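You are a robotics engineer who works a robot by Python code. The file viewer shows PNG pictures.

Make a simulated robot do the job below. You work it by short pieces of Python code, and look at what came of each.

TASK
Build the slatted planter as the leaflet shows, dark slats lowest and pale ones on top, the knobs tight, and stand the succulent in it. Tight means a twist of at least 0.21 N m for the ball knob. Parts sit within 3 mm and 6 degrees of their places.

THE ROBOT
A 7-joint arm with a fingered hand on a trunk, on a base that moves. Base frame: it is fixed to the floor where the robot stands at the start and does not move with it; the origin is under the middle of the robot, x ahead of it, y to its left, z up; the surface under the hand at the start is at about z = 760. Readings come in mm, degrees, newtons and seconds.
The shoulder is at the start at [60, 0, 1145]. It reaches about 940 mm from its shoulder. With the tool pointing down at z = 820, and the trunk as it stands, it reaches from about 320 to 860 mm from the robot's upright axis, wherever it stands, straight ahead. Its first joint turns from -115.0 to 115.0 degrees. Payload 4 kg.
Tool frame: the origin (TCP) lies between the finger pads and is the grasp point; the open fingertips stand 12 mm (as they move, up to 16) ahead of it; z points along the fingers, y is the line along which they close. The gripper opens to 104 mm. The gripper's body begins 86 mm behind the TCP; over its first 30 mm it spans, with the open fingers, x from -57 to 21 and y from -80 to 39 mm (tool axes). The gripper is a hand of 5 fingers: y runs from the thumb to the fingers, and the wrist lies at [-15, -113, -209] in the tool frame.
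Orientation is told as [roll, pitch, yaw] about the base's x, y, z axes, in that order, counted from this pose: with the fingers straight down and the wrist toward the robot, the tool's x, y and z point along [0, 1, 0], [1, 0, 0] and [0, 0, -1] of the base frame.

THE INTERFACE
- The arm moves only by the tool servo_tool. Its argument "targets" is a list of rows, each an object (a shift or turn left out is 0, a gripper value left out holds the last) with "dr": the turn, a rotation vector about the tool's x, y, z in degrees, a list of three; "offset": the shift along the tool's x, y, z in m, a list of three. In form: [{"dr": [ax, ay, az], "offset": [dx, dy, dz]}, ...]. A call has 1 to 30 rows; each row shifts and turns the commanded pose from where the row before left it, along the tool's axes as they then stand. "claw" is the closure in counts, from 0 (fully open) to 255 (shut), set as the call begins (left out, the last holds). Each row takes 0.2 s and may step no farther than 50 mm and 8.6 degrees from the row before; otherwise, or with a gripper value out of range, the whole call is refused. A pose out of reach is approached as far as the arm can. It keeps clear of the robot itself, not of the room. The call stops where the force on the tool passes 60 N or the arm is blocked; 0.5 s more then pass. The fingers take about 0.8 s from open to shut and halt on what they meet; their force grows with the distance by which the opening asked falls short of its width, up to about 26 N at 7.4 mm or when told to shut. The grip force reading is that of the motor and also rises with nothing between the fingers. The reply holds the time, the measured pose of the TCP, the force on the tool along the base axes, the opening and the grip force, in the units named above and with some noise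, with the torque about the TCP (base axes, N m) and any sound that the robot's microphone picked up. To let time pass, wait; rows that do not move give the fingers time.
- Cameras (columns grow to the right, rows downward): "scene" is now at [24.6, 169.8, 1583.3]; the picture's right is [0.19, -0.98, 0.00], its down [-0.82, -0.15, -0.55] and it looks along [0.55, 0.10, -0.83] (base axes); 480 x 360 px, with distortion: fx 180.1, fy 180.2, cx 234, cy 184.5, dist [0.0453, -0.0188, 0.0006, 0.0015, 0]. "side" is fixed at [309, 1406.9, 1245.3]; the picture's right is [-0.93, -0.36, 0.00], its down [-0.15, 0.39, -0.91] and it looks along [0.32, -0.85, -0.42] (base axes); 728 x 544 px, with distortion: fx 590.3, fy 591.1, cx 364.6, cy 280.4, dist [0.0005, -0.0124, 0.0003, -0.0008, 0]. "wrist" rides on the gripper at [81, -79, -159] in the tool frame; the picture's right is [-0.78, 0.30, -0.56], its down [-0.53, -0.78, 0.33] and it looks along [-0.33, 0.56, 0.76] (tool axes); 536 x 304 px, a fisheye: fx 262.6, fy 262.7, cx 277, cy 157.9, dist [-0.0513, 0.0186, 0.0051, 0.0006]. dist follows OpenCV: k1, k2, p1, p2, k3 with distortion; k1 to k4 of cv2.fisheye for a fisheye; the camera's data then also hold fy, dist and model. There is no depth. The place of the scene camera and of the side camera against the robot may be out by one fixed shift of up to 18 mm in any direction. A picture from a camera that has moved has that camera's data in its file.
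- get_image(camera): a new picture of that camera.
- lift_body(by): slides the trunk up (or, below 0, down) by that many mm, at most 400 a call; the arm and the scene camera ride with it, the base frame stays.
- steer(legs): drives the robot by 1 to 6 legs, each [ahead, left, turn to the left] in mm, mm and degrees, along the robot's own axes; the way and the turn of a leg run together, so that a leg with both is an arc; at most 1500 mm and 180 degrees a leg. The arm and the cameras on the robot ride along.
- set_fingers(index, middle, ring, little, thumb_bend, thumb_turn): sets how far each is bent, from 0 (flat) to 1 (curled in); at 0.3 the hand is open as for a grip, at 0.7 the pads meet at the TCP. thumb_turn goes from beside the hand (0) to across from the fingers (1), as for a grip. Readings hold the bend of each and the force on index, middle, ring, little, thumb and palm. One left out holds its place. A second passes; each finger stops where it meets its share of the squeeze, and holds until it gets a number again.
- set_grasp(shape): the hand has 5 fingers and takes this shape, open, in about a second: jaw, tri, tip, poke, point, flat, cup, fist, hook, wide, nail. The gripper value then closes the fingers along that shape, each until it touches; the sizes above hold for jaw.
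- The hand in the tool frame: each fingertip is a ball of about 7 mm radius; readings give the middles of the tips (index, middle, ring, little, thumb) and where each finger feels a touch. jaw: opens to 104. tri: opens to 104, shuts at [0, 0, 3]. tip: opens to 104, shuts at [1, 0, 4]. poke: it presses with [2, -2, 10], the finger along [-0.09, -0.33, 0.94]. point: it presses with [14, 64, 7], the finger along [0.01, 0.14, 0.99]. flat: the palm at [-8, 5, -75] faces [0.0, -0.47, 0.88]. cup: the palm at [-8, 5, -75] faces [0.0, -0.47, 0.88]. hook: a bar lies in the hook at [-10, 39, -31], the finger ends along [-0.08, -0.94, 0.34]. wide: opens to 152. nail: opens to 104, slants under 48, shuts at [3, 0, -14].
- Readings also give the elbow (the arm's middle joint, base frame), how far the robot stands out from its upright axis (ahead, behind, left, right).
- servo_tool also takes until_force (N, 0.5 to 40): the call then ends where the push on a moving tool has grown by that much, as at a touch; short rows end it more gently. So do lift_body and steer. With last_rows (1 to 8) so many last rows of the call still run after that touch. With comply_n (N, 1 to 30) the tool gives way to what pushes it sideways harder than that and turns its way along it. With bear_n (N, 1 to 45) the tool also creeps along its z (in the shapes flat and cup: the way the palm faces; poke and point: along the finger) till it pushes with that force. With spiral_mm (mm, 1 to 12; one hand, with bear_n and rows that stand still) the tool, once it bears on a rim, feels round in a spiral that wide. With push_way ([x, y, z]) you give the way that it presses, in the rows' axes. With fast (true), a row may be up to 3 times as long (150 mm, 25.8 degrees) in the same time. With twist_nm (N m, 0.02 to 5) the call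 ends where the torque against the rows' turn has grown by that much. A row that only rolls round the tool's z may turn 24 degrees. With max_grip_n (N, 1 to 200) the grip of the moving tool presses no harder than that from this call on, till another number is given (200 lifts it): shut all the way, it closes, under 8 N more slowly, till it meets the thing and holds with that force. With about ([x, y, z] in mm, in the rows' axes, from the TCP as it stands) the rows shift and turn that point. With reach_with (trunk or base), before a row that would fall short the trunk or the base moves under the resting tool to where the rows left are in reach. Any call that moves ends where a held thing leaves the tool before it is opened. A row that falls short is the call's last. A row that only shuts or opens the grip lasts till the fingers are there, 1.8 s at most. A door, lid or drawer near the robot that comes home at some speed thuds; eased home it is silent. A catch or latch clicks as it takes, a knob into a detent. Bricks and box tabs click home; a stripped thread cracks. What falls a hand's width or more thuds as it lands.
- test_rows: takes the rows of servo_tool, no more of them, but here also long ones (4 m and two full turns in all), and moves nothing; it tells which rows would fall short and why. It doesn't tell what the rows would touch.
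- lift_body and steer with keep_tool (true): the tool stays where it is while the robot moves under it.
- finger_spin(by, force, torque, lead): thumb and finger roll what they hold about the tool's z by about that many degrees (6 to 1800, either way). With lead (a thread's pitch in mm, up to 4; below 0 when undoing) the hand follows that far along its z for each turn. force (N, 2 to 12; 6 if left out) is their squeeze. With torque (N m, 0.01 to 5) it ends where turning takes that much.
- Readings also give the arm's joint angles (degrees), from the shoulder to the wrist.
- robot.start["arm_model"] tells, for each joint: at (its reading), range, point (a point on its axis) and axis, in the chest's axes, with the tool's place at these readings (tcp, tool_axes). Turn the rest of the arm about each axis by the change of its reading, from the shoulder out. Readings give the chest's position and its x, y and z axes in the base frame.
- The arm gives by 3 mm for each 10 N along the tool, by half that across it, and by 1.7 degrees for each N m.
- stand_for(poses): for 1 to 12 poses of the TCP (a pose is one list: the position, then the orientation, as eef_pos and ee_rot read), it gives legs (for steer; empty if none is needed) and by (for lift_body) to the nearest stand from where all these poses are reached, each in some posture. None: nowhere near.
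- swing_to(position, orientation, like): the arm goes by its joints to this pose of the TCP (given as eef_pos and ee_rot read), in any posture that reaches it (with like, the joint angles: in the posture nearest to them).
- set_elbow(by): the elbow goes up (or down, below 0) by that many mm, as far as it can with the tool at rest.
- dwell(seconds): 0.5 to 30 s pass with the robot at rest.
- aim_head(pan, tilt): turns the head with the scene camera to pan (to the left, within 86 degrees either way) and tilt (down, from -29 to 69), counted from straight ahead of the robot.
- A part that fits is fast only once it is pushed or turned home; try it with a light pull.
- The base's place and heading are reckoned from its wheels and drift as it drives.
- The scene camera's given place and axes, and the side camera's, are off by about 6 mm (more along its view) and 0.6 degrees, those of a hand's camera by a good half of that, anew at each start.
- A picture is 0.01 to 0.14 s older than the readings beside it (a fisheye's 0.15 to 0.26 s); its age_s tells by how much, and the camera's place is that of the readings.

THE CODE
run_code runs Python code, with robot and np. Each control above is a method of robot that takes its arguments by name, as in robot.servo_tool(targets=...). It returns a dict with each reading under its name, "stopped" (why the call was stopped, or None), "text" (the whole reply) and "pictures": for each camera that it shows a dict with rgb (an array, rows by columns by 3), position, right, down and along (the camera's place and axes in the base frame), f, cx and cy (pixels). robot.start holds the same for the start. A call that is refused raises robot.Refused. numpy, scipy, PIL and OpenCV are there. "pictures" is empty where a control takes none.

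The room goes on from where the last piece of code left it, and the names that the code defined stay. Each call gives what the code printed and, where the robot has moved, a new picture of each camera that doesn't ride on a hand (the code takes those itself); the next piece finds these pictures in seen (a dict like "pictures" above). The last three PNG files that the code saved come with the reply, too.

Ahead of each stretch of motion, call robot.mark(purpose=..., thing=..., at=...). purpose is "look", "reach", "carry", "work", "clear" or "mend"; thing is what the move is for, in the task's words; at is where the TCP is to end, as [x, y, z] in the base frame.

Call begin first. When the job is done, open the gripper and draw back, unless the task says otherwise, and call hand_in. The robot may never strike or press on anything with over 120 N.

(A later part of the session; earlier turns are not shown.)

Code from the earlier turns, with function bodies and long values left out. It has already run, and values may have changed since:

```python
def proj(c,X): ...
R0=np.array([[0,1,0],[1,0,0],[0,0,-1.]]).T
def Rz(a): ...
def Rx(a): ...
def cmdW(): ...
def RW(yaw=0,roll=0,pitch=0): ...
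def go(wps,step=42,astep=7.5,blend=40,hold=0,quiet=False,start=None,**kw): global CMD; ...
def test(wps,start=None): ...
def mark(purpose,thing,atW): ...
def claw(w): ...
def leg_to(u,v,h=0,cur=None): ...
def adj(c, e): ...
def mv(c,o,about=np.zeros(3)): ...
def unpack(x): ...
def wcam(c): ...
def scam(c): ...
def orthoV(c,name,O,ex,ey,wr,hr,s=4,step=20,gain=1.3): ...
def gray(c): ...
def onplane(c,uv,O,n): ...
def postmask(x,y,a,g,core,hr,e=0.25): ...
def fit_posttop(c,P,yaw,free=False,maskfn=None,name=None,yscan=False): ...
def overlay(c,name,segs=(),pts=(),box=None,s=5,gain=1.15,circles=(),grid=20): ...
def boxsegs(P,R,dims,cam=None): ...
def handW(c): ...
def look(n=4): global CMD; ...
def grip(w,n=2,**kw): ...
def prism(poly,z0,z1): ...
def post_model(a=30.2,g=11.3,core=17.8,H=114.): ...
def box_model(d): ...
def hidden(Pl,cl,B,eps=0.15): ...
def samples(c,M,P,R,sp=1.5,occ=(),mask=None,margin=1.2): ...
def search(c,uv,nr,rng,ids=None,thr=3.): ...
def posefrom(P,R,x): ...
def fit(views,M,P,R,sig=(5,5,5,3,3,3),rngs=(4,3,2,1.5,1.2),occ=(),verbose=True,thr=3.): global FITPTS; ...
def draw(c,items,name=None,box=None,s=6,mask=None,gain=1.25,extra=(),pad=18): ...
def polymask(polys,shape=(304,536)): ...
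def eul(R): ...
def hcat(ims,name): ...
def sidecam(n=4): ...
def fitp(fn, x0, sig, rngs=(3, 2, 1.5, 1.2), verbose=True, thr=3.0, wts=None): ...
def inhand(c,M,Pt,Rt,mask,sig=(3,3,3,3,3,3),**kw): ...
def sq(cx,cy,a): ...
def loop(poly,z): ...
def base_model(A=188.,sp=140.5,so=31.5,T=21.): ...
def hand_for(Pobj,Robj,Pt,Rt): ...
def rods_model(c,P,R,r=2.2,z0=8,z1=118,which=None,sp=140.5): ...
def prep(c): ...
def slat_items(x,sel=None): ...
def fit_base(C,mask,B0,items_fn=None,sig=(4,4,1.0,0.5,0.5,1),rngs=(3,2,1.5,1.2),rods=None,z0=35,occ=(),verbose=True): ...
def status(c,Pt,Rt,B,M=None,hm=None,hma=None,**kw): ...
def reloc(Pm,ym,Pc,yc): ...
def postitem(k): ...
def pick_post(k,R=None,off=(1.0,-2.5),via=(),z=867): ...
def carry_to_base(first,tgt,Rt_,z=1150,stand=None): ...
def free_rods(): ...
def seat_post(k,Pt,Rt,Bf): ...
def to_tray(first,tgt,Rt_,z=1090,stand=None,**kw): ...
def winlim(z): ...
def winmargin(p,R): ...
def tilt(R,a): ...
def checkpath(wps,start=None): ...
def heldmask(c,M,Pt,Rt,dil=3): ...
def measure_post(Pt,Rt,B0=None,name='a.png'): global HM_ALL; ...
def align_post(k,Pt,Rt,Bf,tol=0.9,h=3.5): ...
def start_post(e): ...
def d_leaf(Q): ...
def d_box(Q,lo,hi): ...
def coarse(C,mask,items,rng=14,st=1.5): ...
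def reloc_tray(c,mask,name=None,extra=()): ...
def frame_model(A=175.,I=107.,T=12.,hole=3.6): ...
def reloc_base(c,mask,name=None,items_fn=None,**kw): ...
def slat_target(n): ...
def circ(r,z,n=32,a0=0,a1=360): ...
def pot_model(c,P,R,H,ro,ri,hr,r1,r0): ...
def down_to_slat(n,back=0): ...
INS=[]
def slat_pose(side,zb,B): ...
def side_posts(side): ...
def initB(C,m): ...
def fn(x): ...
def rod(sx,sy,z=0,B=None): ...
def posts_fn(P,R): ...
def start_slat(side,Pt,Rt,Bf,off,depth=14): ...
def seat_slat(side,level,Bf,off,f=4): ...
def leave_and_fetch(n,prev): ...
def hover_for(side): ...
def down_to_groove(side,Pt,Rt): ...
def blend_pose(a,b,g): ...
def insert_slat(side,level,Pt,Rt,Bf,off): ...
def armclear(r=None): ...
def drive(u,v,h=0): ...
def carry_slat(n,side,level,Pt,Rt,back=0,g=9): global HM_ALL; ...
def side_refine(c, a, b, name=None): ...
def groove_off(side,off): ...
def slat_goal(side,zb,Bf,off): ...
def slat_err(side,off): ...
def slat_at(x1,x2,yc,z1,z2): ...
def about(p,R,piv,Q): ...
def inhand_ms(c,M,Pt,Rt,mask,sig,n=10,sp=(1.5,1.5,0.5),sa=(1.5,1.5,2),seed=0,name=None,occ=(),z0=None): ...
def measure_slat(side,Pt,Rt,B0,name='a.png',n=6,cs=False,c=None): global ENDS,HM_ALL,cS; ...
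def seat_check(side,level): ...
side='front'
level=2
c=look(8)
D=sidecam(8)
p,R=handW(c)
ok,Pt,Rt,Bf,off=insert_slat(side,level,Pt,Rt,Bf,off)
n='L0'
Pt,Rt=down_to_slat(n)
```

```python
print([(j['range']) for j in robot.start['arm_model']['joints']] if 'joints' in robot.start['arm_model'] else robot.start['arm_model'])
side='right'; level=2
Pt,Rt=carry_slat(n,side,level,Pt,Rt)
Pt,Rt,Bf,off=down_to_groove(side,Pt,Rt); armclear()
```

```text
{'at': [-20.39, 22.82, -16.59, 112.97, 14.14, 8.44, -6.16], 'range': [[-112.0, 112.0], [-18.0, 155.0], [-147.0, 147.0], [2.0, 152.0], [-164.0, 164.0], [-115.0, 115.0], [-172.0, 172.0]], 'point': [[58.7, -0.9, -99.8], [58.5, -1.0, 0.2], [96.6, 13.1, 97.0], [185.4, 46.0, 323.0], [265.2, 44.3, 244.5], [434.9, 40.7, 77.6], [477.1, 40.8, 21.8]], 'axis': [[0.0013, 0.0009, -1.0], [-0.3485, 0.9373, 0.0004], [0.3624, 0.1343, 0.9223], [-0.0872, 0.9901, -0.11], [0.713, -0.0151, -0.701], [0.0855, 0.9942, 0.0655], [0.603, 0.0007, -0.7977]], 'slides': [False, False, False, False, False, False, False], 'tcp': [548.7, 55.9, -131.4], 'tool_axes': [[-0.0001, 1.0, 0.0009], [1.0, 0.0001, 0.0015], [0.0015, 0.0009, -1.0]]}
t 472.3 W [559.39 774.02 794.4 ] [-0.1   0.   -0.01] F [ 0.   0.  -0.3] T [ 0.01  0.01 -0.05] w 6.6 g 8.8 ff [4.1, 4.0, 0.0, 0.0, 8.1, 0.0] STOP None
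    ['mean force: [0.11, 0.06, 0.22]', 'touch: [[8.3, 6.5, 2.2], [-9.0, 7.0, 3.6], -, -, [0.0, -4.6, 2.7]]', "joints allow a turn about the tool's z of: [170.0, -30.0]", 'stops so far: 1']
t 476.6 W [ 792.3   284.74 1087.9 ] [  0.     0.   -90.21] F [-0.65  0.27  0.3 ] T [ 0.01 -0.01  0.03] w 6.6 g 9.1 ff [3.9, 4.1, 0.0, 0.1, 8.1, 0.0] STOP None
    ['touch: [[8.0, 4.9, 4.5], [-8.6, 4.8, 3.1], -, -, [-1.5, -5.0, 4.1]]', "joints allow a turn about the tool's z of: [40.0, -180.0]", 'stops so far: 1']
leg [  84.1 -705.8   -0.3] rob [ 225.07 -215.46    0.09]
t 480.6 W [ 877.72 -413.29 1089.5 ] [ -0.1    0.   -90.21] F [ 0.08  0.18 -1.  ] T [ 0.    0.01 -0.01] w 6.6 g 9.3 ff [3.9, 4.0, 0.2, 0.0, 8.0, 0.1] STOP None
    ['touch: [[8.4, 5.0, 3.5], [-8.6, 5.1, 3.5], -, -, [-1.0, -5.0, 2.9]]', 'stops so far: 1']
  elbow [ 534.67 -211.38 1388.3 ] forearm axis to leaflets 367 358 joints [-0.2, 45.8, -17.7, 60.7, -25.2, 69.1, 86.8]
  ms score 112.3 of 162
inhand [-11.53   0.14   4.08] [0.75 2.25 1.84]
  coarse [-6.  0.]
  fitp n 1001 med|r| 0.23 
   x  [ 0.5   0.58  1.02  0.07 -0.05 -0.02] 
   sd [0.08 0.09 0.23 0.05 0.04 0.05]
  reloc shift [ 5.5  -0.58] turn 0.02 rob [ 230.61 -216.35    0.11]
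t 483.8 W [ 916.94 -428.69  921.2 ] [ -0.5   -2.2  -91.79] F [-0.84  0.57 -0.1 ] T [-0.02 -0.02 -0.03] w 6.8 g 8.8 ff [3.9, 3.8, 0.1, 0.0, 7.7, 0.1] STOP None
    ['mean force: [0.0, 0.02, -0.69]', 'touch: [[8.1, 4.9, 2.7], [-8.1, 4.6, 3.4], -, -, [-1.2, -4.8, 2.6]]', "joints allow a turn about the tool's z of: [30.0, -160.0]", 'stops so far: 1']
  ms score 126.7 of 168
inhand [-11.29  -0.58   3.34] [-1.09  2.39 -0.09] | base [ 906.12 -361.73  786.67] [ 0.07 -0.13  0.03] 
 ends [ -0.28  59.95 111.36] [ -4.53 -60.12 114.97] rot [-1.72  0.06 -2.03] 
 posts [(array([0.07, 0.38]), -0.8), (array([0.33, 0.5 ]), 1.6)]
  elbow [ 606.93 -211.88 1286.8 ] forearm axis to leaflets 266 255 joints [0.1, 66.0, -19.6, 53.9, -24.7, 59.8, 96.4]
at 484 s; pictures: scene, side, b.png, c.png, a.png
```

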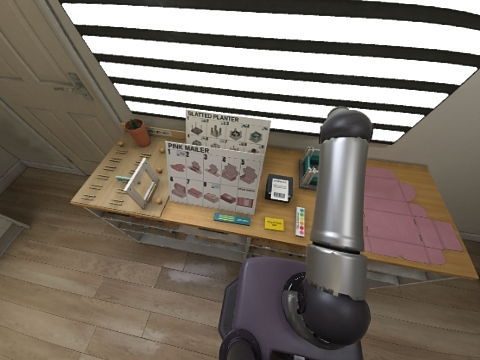

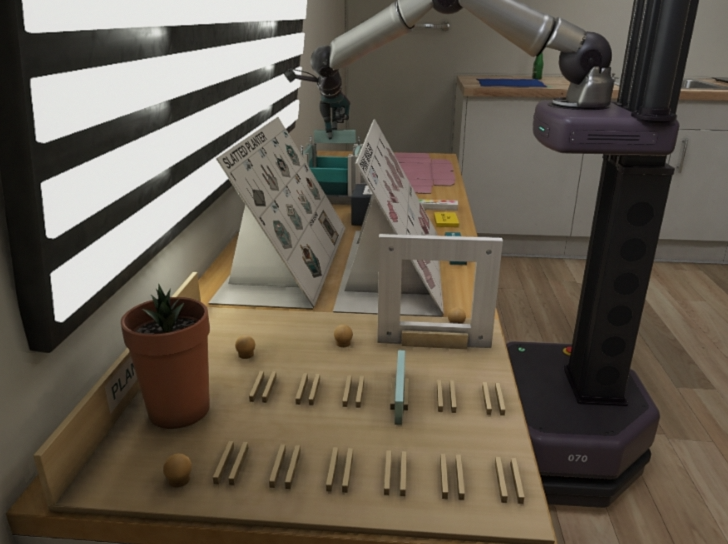

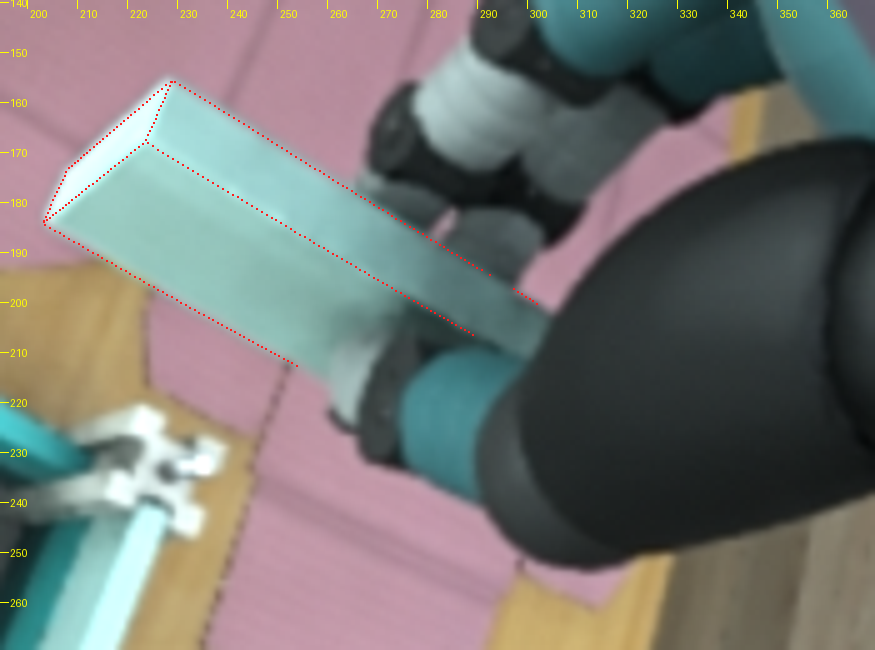

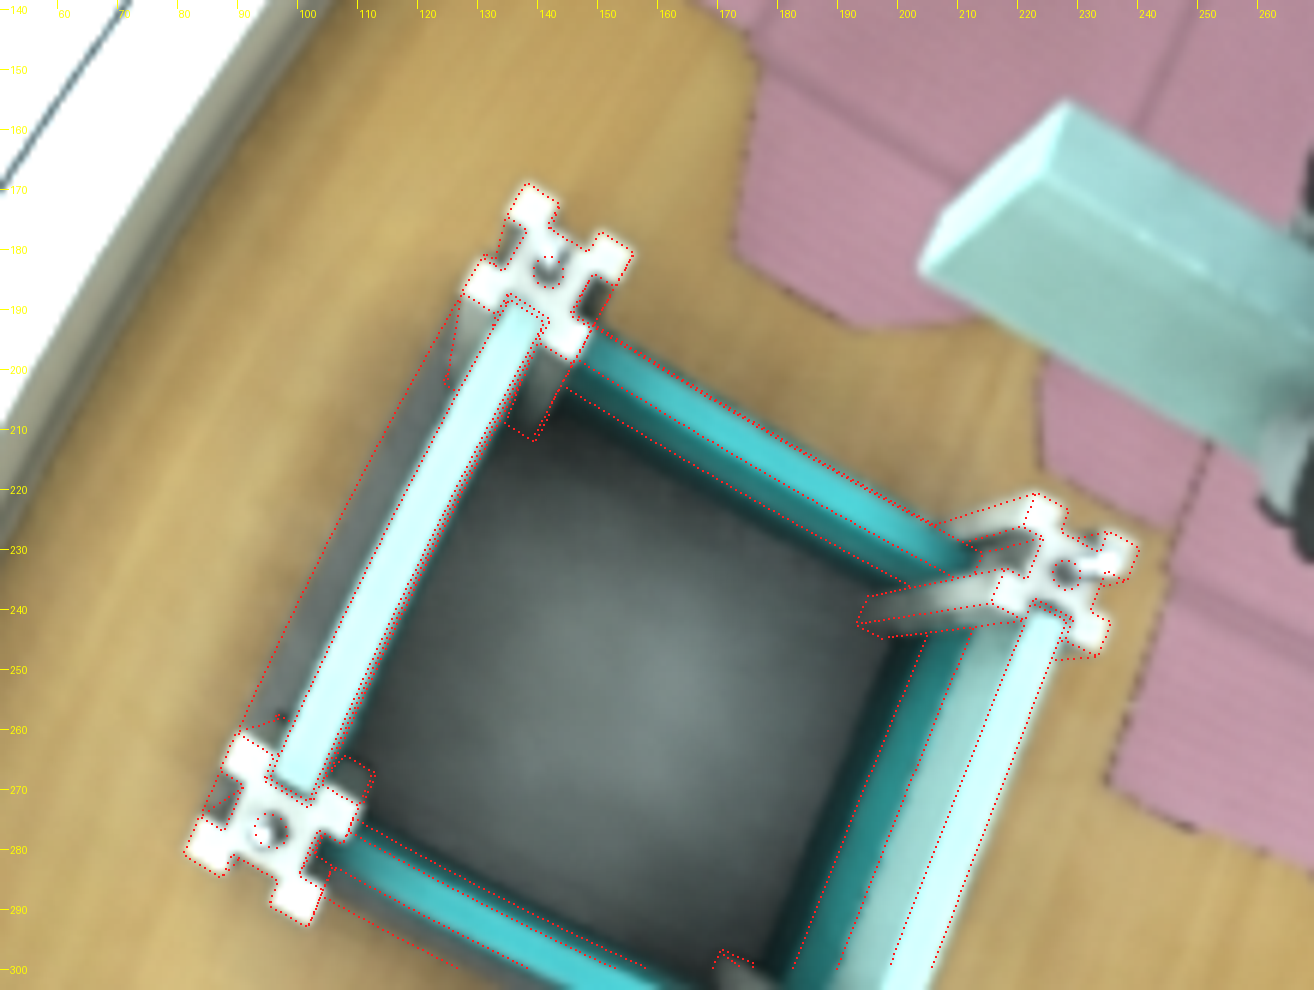

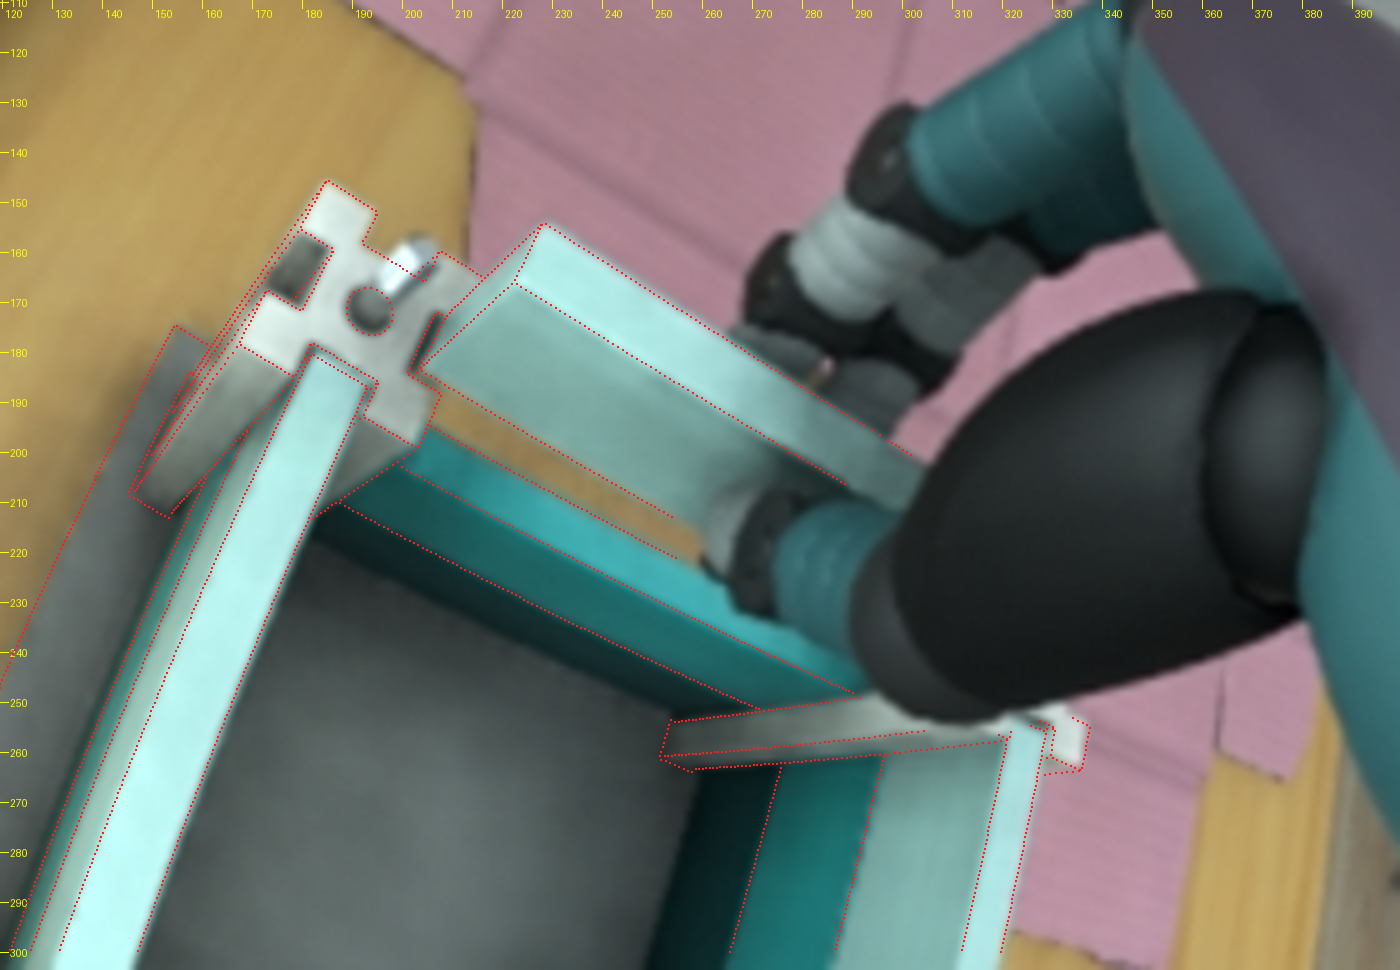

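```python
c=look(8); a,b=side_refine(c,Pt,Rt,'c.png'); print(a,eul(R0@b))
p,R=handW(c); Ps,Qs=slat_pose(side,0,Bf); Pm,Qm=p+R@a,R@b
print(Qs.T@(Pm+Qm@[0,60.1,-17.75]-Ps)+[0,0,17.75],Qs.T@(Pm+Qm@[0,-60.1,-17.75]-Ps)+[0,0,17.75])
```

```text
side refine [ 0.09  0.28  0.5  -0.09  0.13 -0.07 -0.46 -4.17]
[-11.22  -0.84   2.82] [-1.23  2.3  -0.16]
[ -0.45  59.99 111.73] [ -4.85 -60.06 115.61]
at 484 s; pictures: c.png
```

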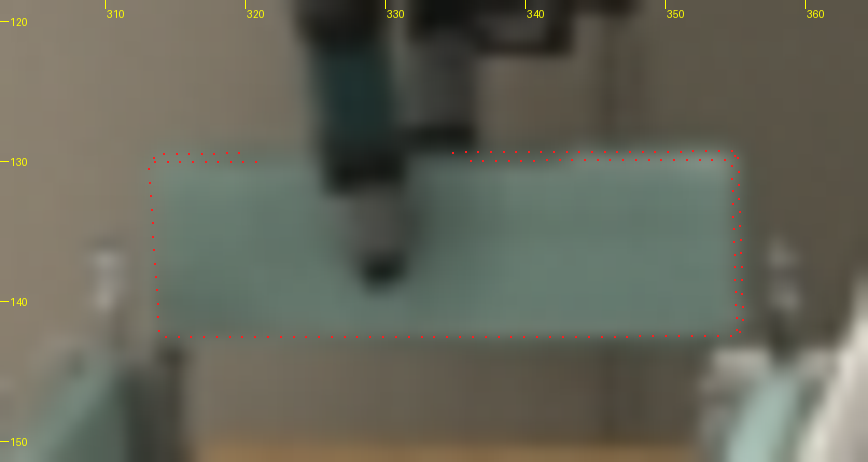

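```python
ok,Pt,Rt,Bf,off=insert_slat(side,level,Pt,Rt,Bf,off); print(ok); armclear()
if ok: seat_check(side,level)
```

```text
err 4.59 0.52
t 485.0 W [ 916.86 -431.48  921.1 ] [  0.7   -2.4  -89.89] F [0.22 0.78 0.2 ] T [-0.   -0.03  0.  ] w 6.8 g 9.1 ff [3.8, 3.7, 0.0, 0.1, 7.8, 0.1] STOP None
    ['mean force: [0.01, 0.31, -0.24]', 'touch: [[7.6, 4.7, 2.2], [-9.1, 5.5, 3.2], -, -, [-0.4, -5.5, 2.7]]', "joints allow a turn about the tool's z of: [40.0, -170.0]", 'stops so far: 1']
  ms score 124.6 of 166
inhand [-11.34  -0.5    3.4 ] [0.19 2.22 0.58] | base [ 907.17 -362.04  786.86] [ 0.   -0.26  0.14] 
 ends [ -1.15  60.33 113.07] [  0.22 -59.85 111.57] rot [ 0.71 -0.31  0.65] 
 posts [(array([-0.09,  0.21]), -1.3), (array([0.52, 0.5 ]), 1.7)]
err 0.84 0.12
t 487.0 W [ 917.03 -432.09  904.6 ] [  0.4   -1.9  -90.29] F [ 0.52  0.21 -0.8 ] T [-0.01 -0.02 -0.02] w 6.3 g 8.9 ff [4.3, 3.4, 0.0, 0.0, 7.6, 0.0] STOP None
    ['touch: [[7.2, 4.3, 3.2], [-8.8, 3.8, 2.6], -, -, [-0.4, -6.7, 3.0]]', "joints allow a turn about the tool's z of: [40.0, -160.0]", 'stops so far: 1']
  ms score 113.5 of 144
inhand [-10.59  -0.59   3.86] [ 2.12 -1.68  1.61] | base [ 906.73 -361.81  785.97] [ 0.   -0.09  0.08] 
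 ends [ -0.1   61.47 100.22] [  2.61 -58.57  94.65] rot [ 2.66 -3.7   1.12] 
 posts [(array([-0.19,  0.16]), -1.4), (array([0.39, 1.12]), 2.0)]
t 489.1 W [ 917.77 -431.1   878.6 ] [  0.4   -1.9  -90.29] F [-0.99 -0.56  1.8 ] T [ 0.02 -0.03  0.  ] w 7.0 g 9.0 ff [4.4, 4.4, 0.0, 0.1, 8.5, 0.1] STOP stopped in row 7: the force on the tool changed by as much as was asked; the commanded pose now lies on the row's line, as far along as the tool got
    ['touch: [[7.8, 4.8, 3.2], [-8.9, 3.9, 2.9], -, -, [-0.6, -5.2, 2.7]]', "joints allow a turn about the tool's z of: [40.0, -160.0]", 'stops so far: 1', "stopped in row 7: the force on the tool changed by as much as was asked; the commanded pose now lies on the row's line, as far along as the tool got"]
slat bottom over plate 72.7 wanted 72.0
True
  elbow [ 615.99 -212.   1268.5 ] forearm axis to leaflets 249 241 joints [0.0, 69.3, -20.1, 55.3, -24.8, 54.0, 98.5]
vision: slat bottom 70.8
at 489 s; pictures: scene, side, a.png
```

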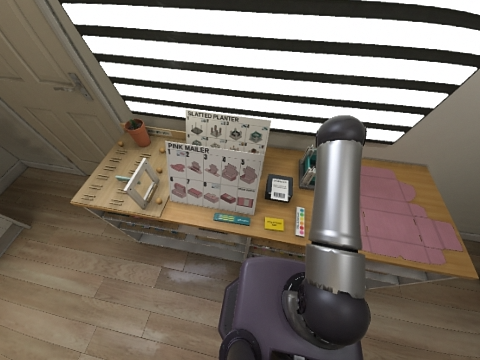

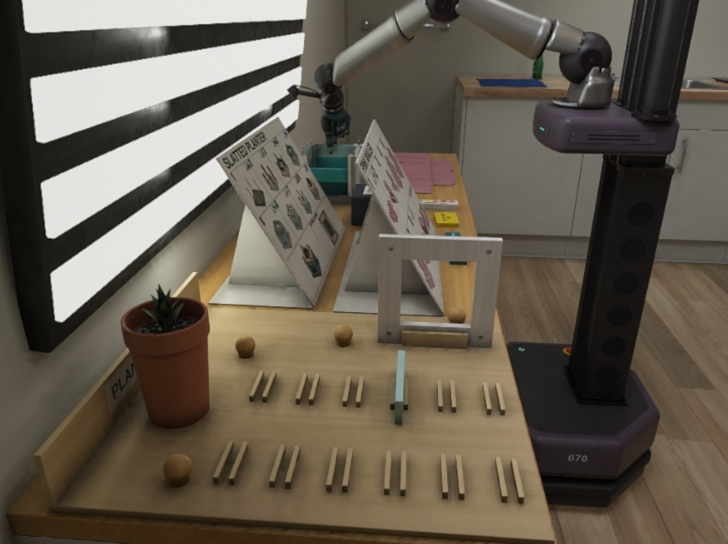

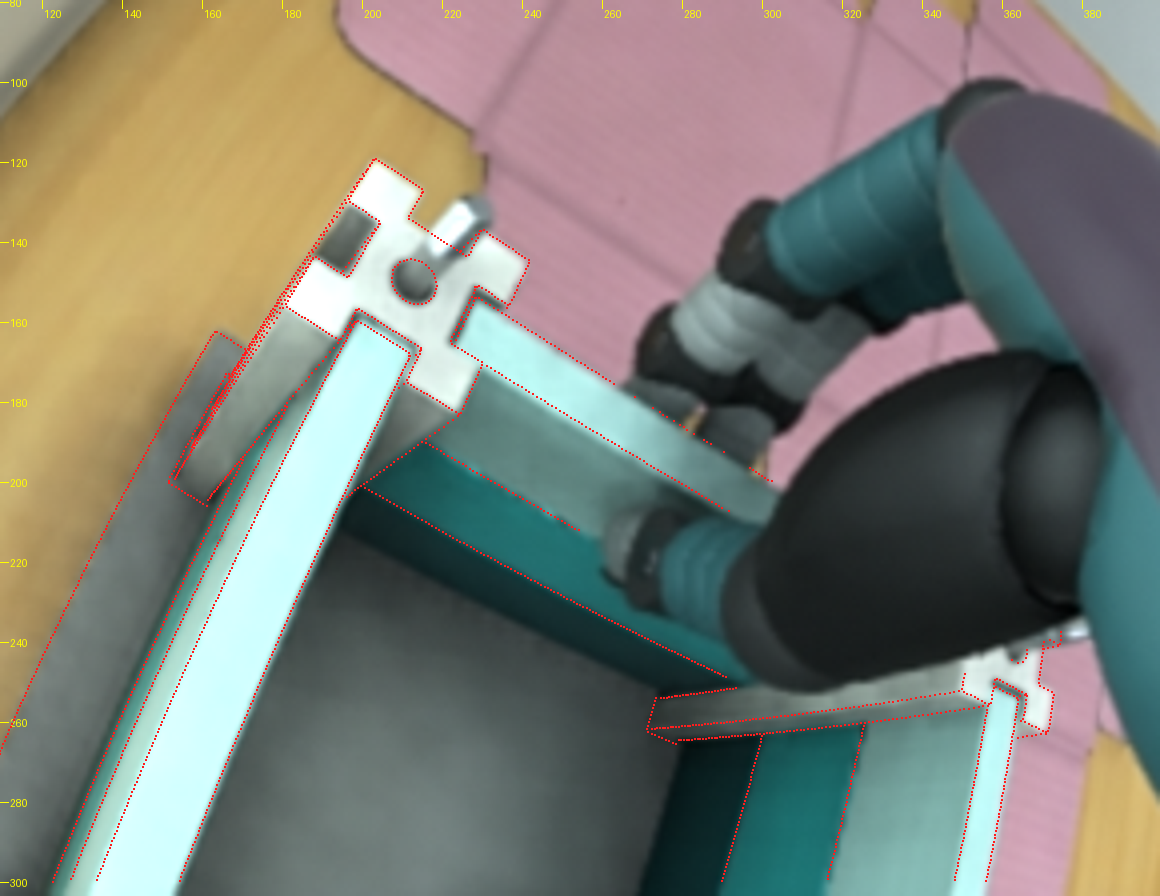

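```python
INS.append((side,level))
STT=(200,330); XOFF=12
n='R2'; leave_and_fetch(n,'pale slat'); cFR=look(8); CFR=wcam(cFR); overlay(CFR,'c.png',box=(0,0,536,304),s=3)
Pt,Rt=down_to_slat(n); ZG=Pt[2]; armclear()
```

```text
t 490.8 W [ 917.15 -430.52  877.9 ] [  0.4   -1.9  -90.29] F [0.13 0.82 0.4 ] T [-0.05 -0.01  0.  ] w 30.3 g 0.1 ff [0.0, 0.0, 0.0, 0.0, 0.0, 0.0] STOP None
    ['mean force: [-0.2, -0.12, 0.38]', "joints allow a turn about the tool's z of: [40.0, -160.0]", 'stops so far: 1']
t 495.1 W [ 734.61   55.11 1087.  ] [-0.2   0.2   0.01] F [ 0.88 -0.48  1.1 ] T [ 0.01 -0.02  0.  ] w 30.3 g 0.1 ff [0.1, 0.1, 0.0, 0.0, 0.0, 0.1] STOP None
    ["joints allow a turn about the tool's z of: [120.0, -180.0]", 'stops so far: 1']
leg [-30.1 546.5  -0.1] rob [202.32 326.59   0.51]
t 498.4 W [ 708.18  593.69 1087.3 ] [-0.2   0.2   0.11] F [ 1.05 -0.33 -0.1 ] T [-0.02  0.05  0.01] w 30.3 g 0.1 ff [0.0, 0.0, 0.0, 0.0, 0.0, 0.1] STOP None
    ['stops so far: 1']
  coarse [1. 1.]
  fitp n 135 med|r| 0.14 
   x  [-0.91  1.97  0.71  0.42] 
   sd [0.33 0.5  0.19 1.4 ]
  reloc shift [ 0.91 -1.97] turn -0.71 rob [198.79 331.    -0.2 ]
t 501.4 W [685.86 622.35 795.5 ] [-0.4 -0.1 -0.1] F [-0.1  -0.72  0.2 ] T [0.01 0.02 0.  ] w 30.3 g 0.0 ff [0.0, 0.0, 0.1, 0.0, 0.1, 0.0] STOP None
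    ['mean force: [-0.02, 0.33, -0.32]', "joints allow a turn about the tool's z of: [0.0, -220.0]", 'stops so far: 1']
  fit n 130 med|r| 0.14 dx [-0.56 -0.12  0.52  0.16 -0.24 -0.09] sd [0.34 0.15 0.62 0.22 0.26 0.24]
slat [686.74 614.08 788.82] [ 0.16 -0.24 -0.1 ] in tool [-10.81  -1.2    6.09]
  elbow [ 330.29  651.99 1252.7 ] forearm axis to leaflets 275 376 joints [-78.1, 72.1, -46.1, 101.9, -63.9, -10.6, 131.8]
at 501 s; pictures: scene, side, b.png, c.png, a.png
```

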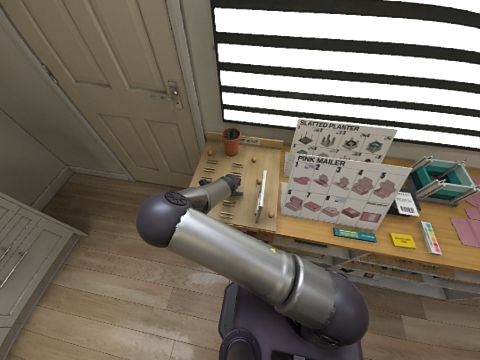

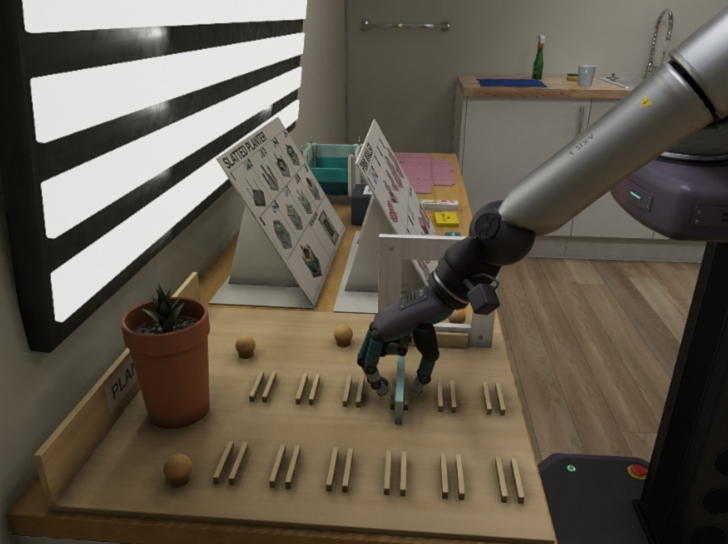

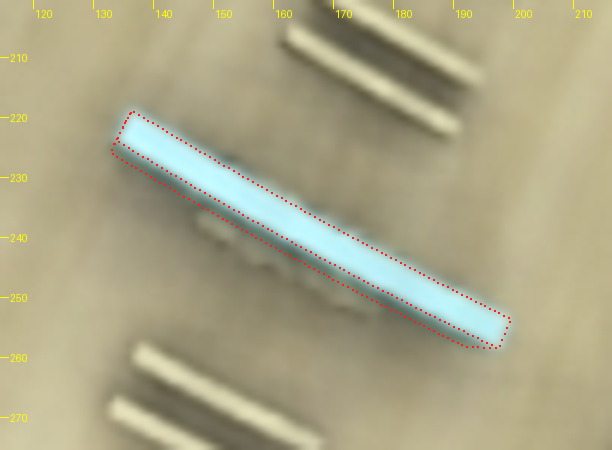

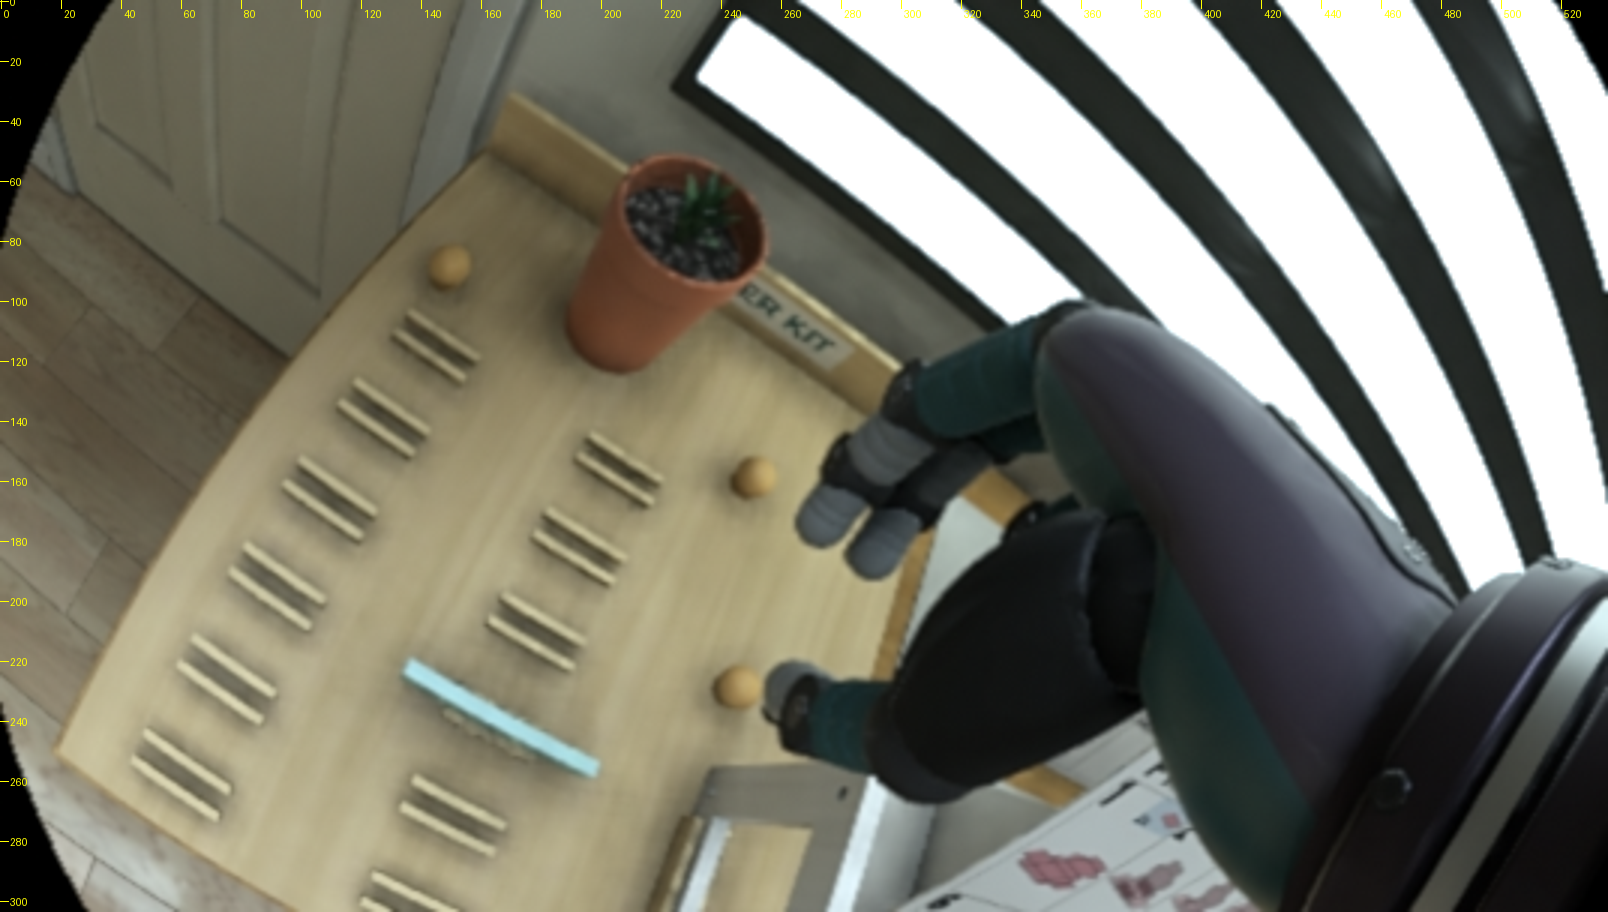

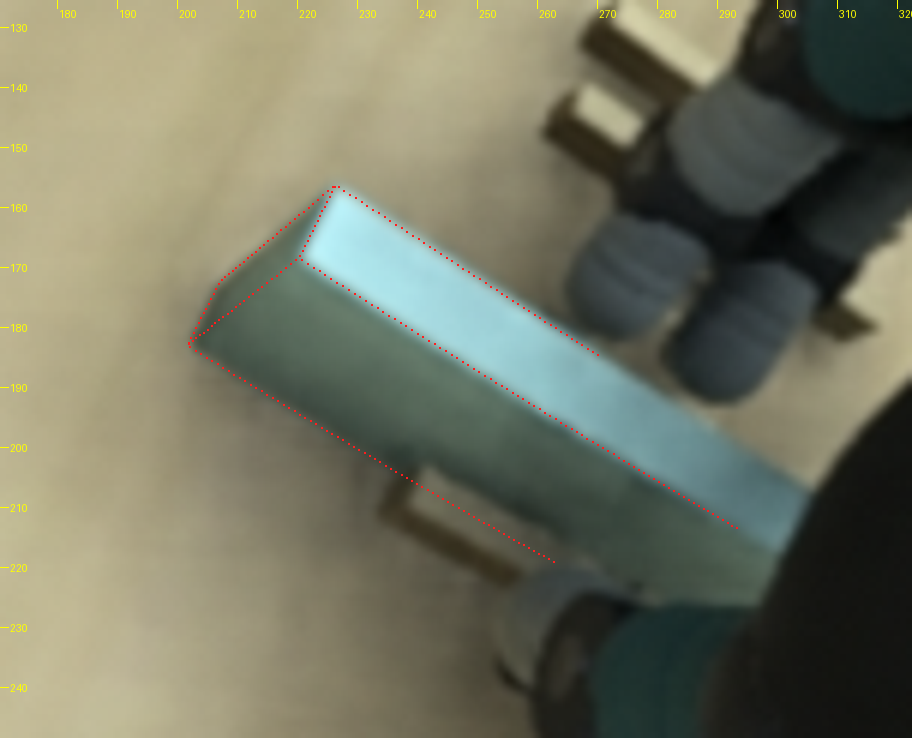

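```python
side='left'; level=2
Pt,Rt=carry_slat(n,side,level,Pt,Rt)
Pt,Rt,Bf,off=down_to_groove(side,Pt,Rt); armclear()
c=look(8); a,b=side_refine(c,Pt,Rt,'c.png'); print(a,eul(R0@b))
```

```text
t 503.2 W [685.94 622.54 795.5 ] [-0.4 -0.1  0. ] F [0.49 0.12 0.7 ] T [ 0.01 -0.03  0.02] w 7.8 g 9.2 ff [3.7, 4.0, 0.0, 0.1, 7.7, 0.1] STOP None
    ['mean force: [0.25, -0.07, 0.22]', 'touch: [[9.4, 5.1, 3.0], [-9.2, 3.9, 3.5], -, -, [0.2, -6.5, 3.0]]', "joints allow a turn about the tool's z of: [0.0, -220.0]", 'stops so far: 1']
t 507.3 W [ 851.32  238.99 1089.9 ] [ -0.3   0.  -90. ] F [-0.63  0.82 -1.4 ] T [ 0.01  0.02 -0.02] w 7.4 g 9.0 ff [3.7, 3.7, 0.0, 0.1, 7.4, 0.0] STOP None
    ['touch: [[9.3, 4.7, 2.5], [-9.1, 5.1, 2.8], -, -, [0.1, -6.0, 3.6]]', "joints allow a turn about the tool's z of: [40.0, -200.0]", 'stops so far: 1']
leg [  27.3 -551.     0.2] rob [ 222.2  -222.32    0.1 ]
t 510.6 W [ 874.29 -310.33 1089.1 ] [ -0.2  -0.1 -89.6] F [-0.54  0.02  0.4 ] T [0.01 0.02 0.01] w 7.1 g 9.2 ff [3.3, 3.8, 0.0, 0.1, 7.0, 0.0] STOP None
    ['touch: [[9.3, 4.0, 2.8], [-8.1, 4.6, 2.8], -, -, [-0.1, -6.5, 2.4]]', 'stops so far: 1']
  elbow [ 522.47 -168.48 1394.2 ] forearm axis to leaflets 316 301 joints [-13.1, 44.6, -19.8, 63.2, -24.1, 74.4, 95.1]
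  ms score 123.5 of 161
inhand [-10.87  -1.47   4.99] [1.52 0.22 0.33]
  coarse [-4.5  1.5]
  fitp n 1043 med|r| 0.25 
   x  [ 0.5   0.21 -0.23  0.03 -0.05  0.17] 
   sd [0.08 0.1  0.23 0.05 0.04 0.06]
  reloc shift [ 4.   -1.71] turn -0.17 rob [ 226.67 -222.13   -0.07]
t 512.9 W [ 917.46 -292.92  922.6 ] [ -1.3   -0.2  -90.27] F [-0.34  0.48 -0.4 ] T [-0.   -0.01 -0.01] w 7.9 g 8.8 ff [3.6, 4.0, 0.1, 0.0, 7.6, 0.1] STOP None
    ['mean force: [0.24, -0.17, -0.67]', 'touch: [[7.8, 3.7, 3.0], [-9.5, 4.1, 3.3], -, -, [0.5, -5.9, 3.1]]', "joints allow a turn about the tool's z of: [40.0, -190.0]", 'stops so far: 1']
  ms score 132.2 of 167
inhand [-10.72  -1.94   4.24] [ 0.94  1.26 -0.34] | base [ 906.66 -362.98  781.69] [-0.02 -0.1  -0.11] 
 ends [ -0.03  60.01 118.59] [ -1.2  -60.18 119.86] rot [-0.61  0.9  -0.57] 
 posts [(array([0.08, 0.04]), 0.2), (array([0.05, 0.03]), 0.6)]
  elbow [ 591.72 -156.03 1295.8 ] forearm axis to leaflets 193 152 joints [-13.1, 64.7, -19.2, 55.4, -21.5, 66.9, 103.2]
  side refine [ 0.05  0.27  0.55 -0.08  0.38 -0.17 -1.12 -3.71]
[-10.68  -2.2    3.69] [ 0.56  1.17 -0.52]
at 513 s; pictures: scene, side, b.png, a.png, c.png
```

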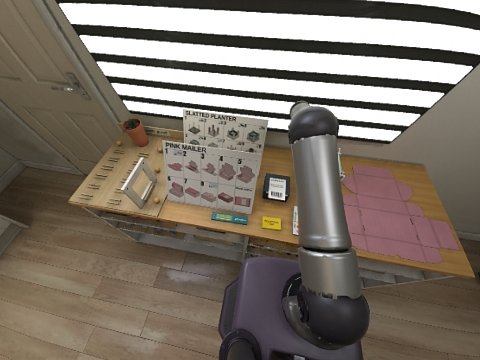

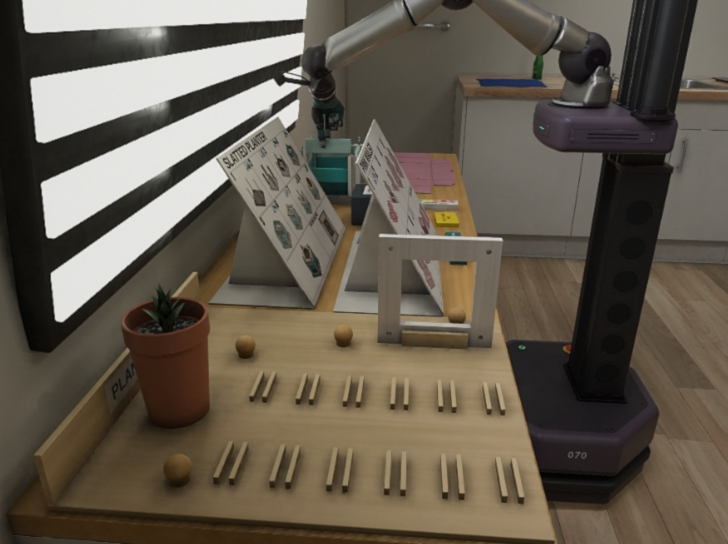

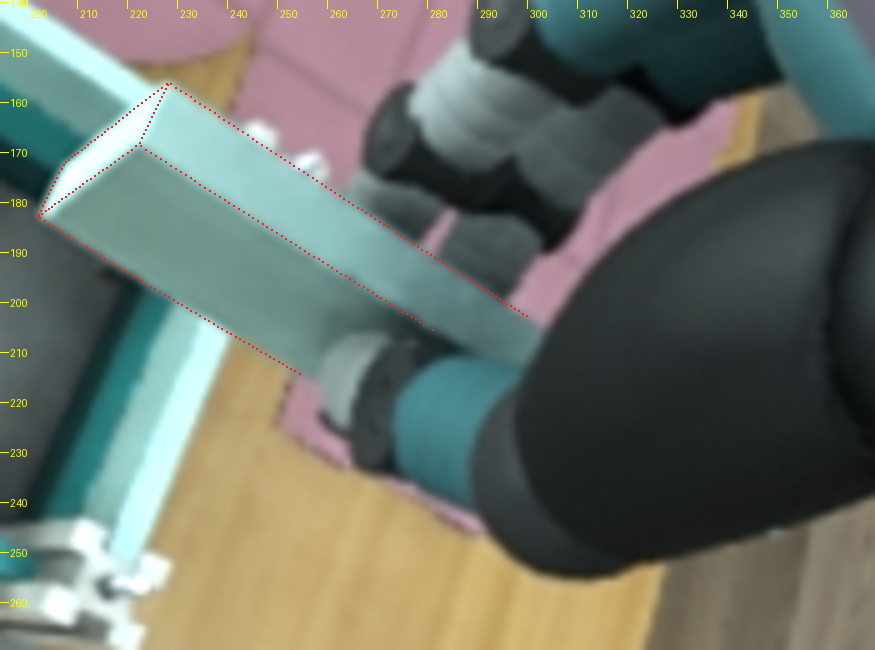

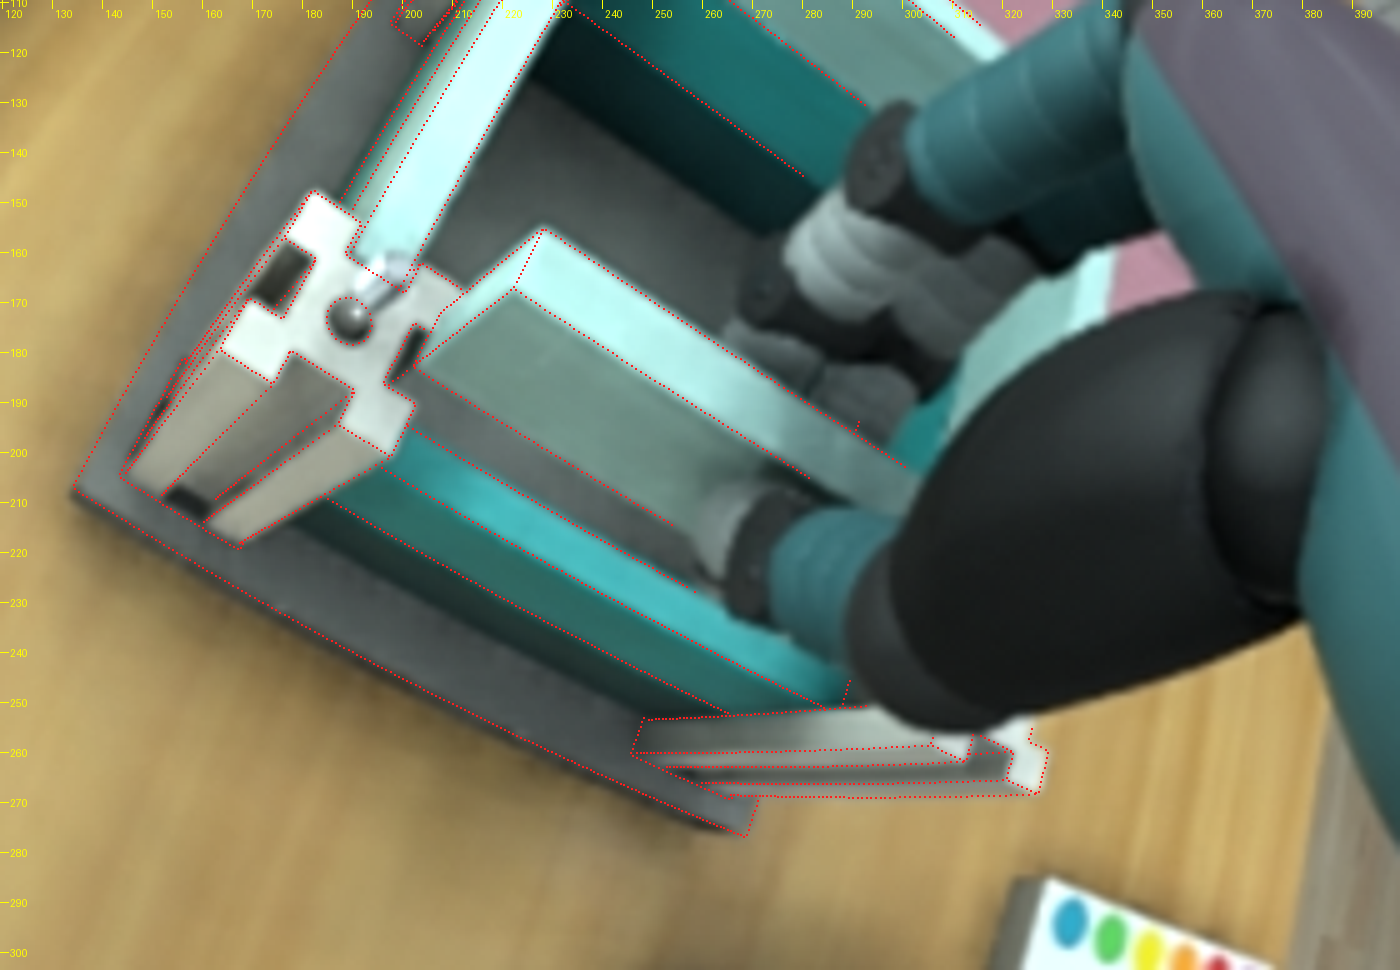

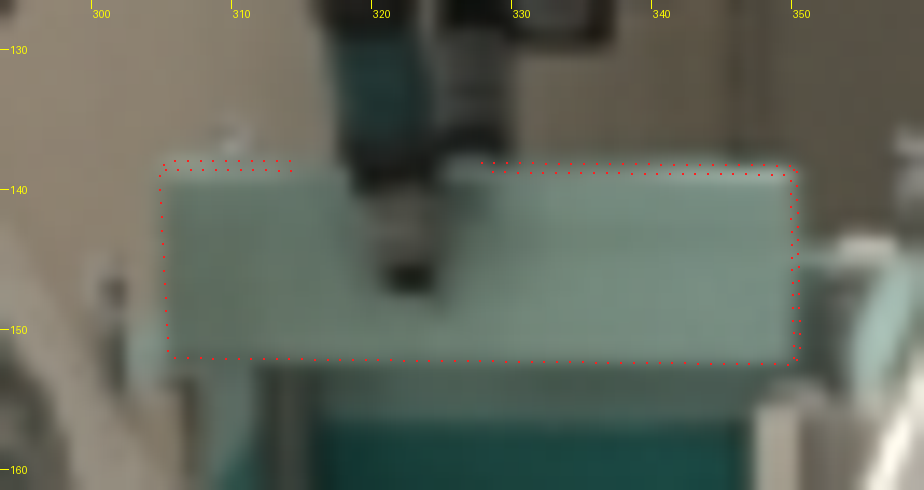

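```python
ok,Pt,Rt,Bf,off=insert_slat(side,level,Pt,Rt,Bf,off); print(ok); armclear()
if ok: seat_check(side,level)
D=sidecam(8); overlay(D,'b.png',box=(290,130,375,205),s=12)
overlay(D,'c.png',box=(365,220,520,360),s=7)
```

```text
err 1.16 0.12
t 515.0 W [ 917.59 -292.65  912.1 ] [ -1.3   -0.9  -90.17] F [1.54 0.53 1.1 ] T [-0.01 -0.02  0.02] w 8.3 g 9.1 ff [3.4, 4.5, 0.0, 0.1, 7.8, 0.0] STOP stopped in row 8: the force on the tool changed by as much as was asked; the commanded pose now lies on the row's line, as far along as the tool got
    ['touch: [[9.4, 4.3, 3.8], [-9.7, 4.2, 3.8], -, -, [0.3, -6.2, 3.1]]', "joints allow a turn about the tool's z of: [40.0, -190.0]", 'stops so far: 1', "stopped in row 8: the force on the tool changed by as much as was asked; the commanded pose now lies on the row's line, as far along as the tool got"]
  ms score 108.9 of 153
inhand [-9.34 -1.34  4.64] [0.7  0.83 1.04] | base [ 906.81 -362.78  785.21] [ 0.06 -0.12 -0.13] 
 ends [ -1.13  61.32 103.3 ] [  0.82 -58.85 104.89] rot [-0.76 -0.1   0.93] 
 posts [(array([0.11, 0.03]), 0.3), (array([0.1 , 0.01]), 0.1)]
False
  elbow [ 597.51 -152.78 1288.8 ] forearm axis to leaflets 183 142 joints [-13.4, 65.9, -19.6, 55.3, -21.7, 66.2, 104.1]
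at 515 s; pictures: scene, side, a.png, b.png, c.png
```

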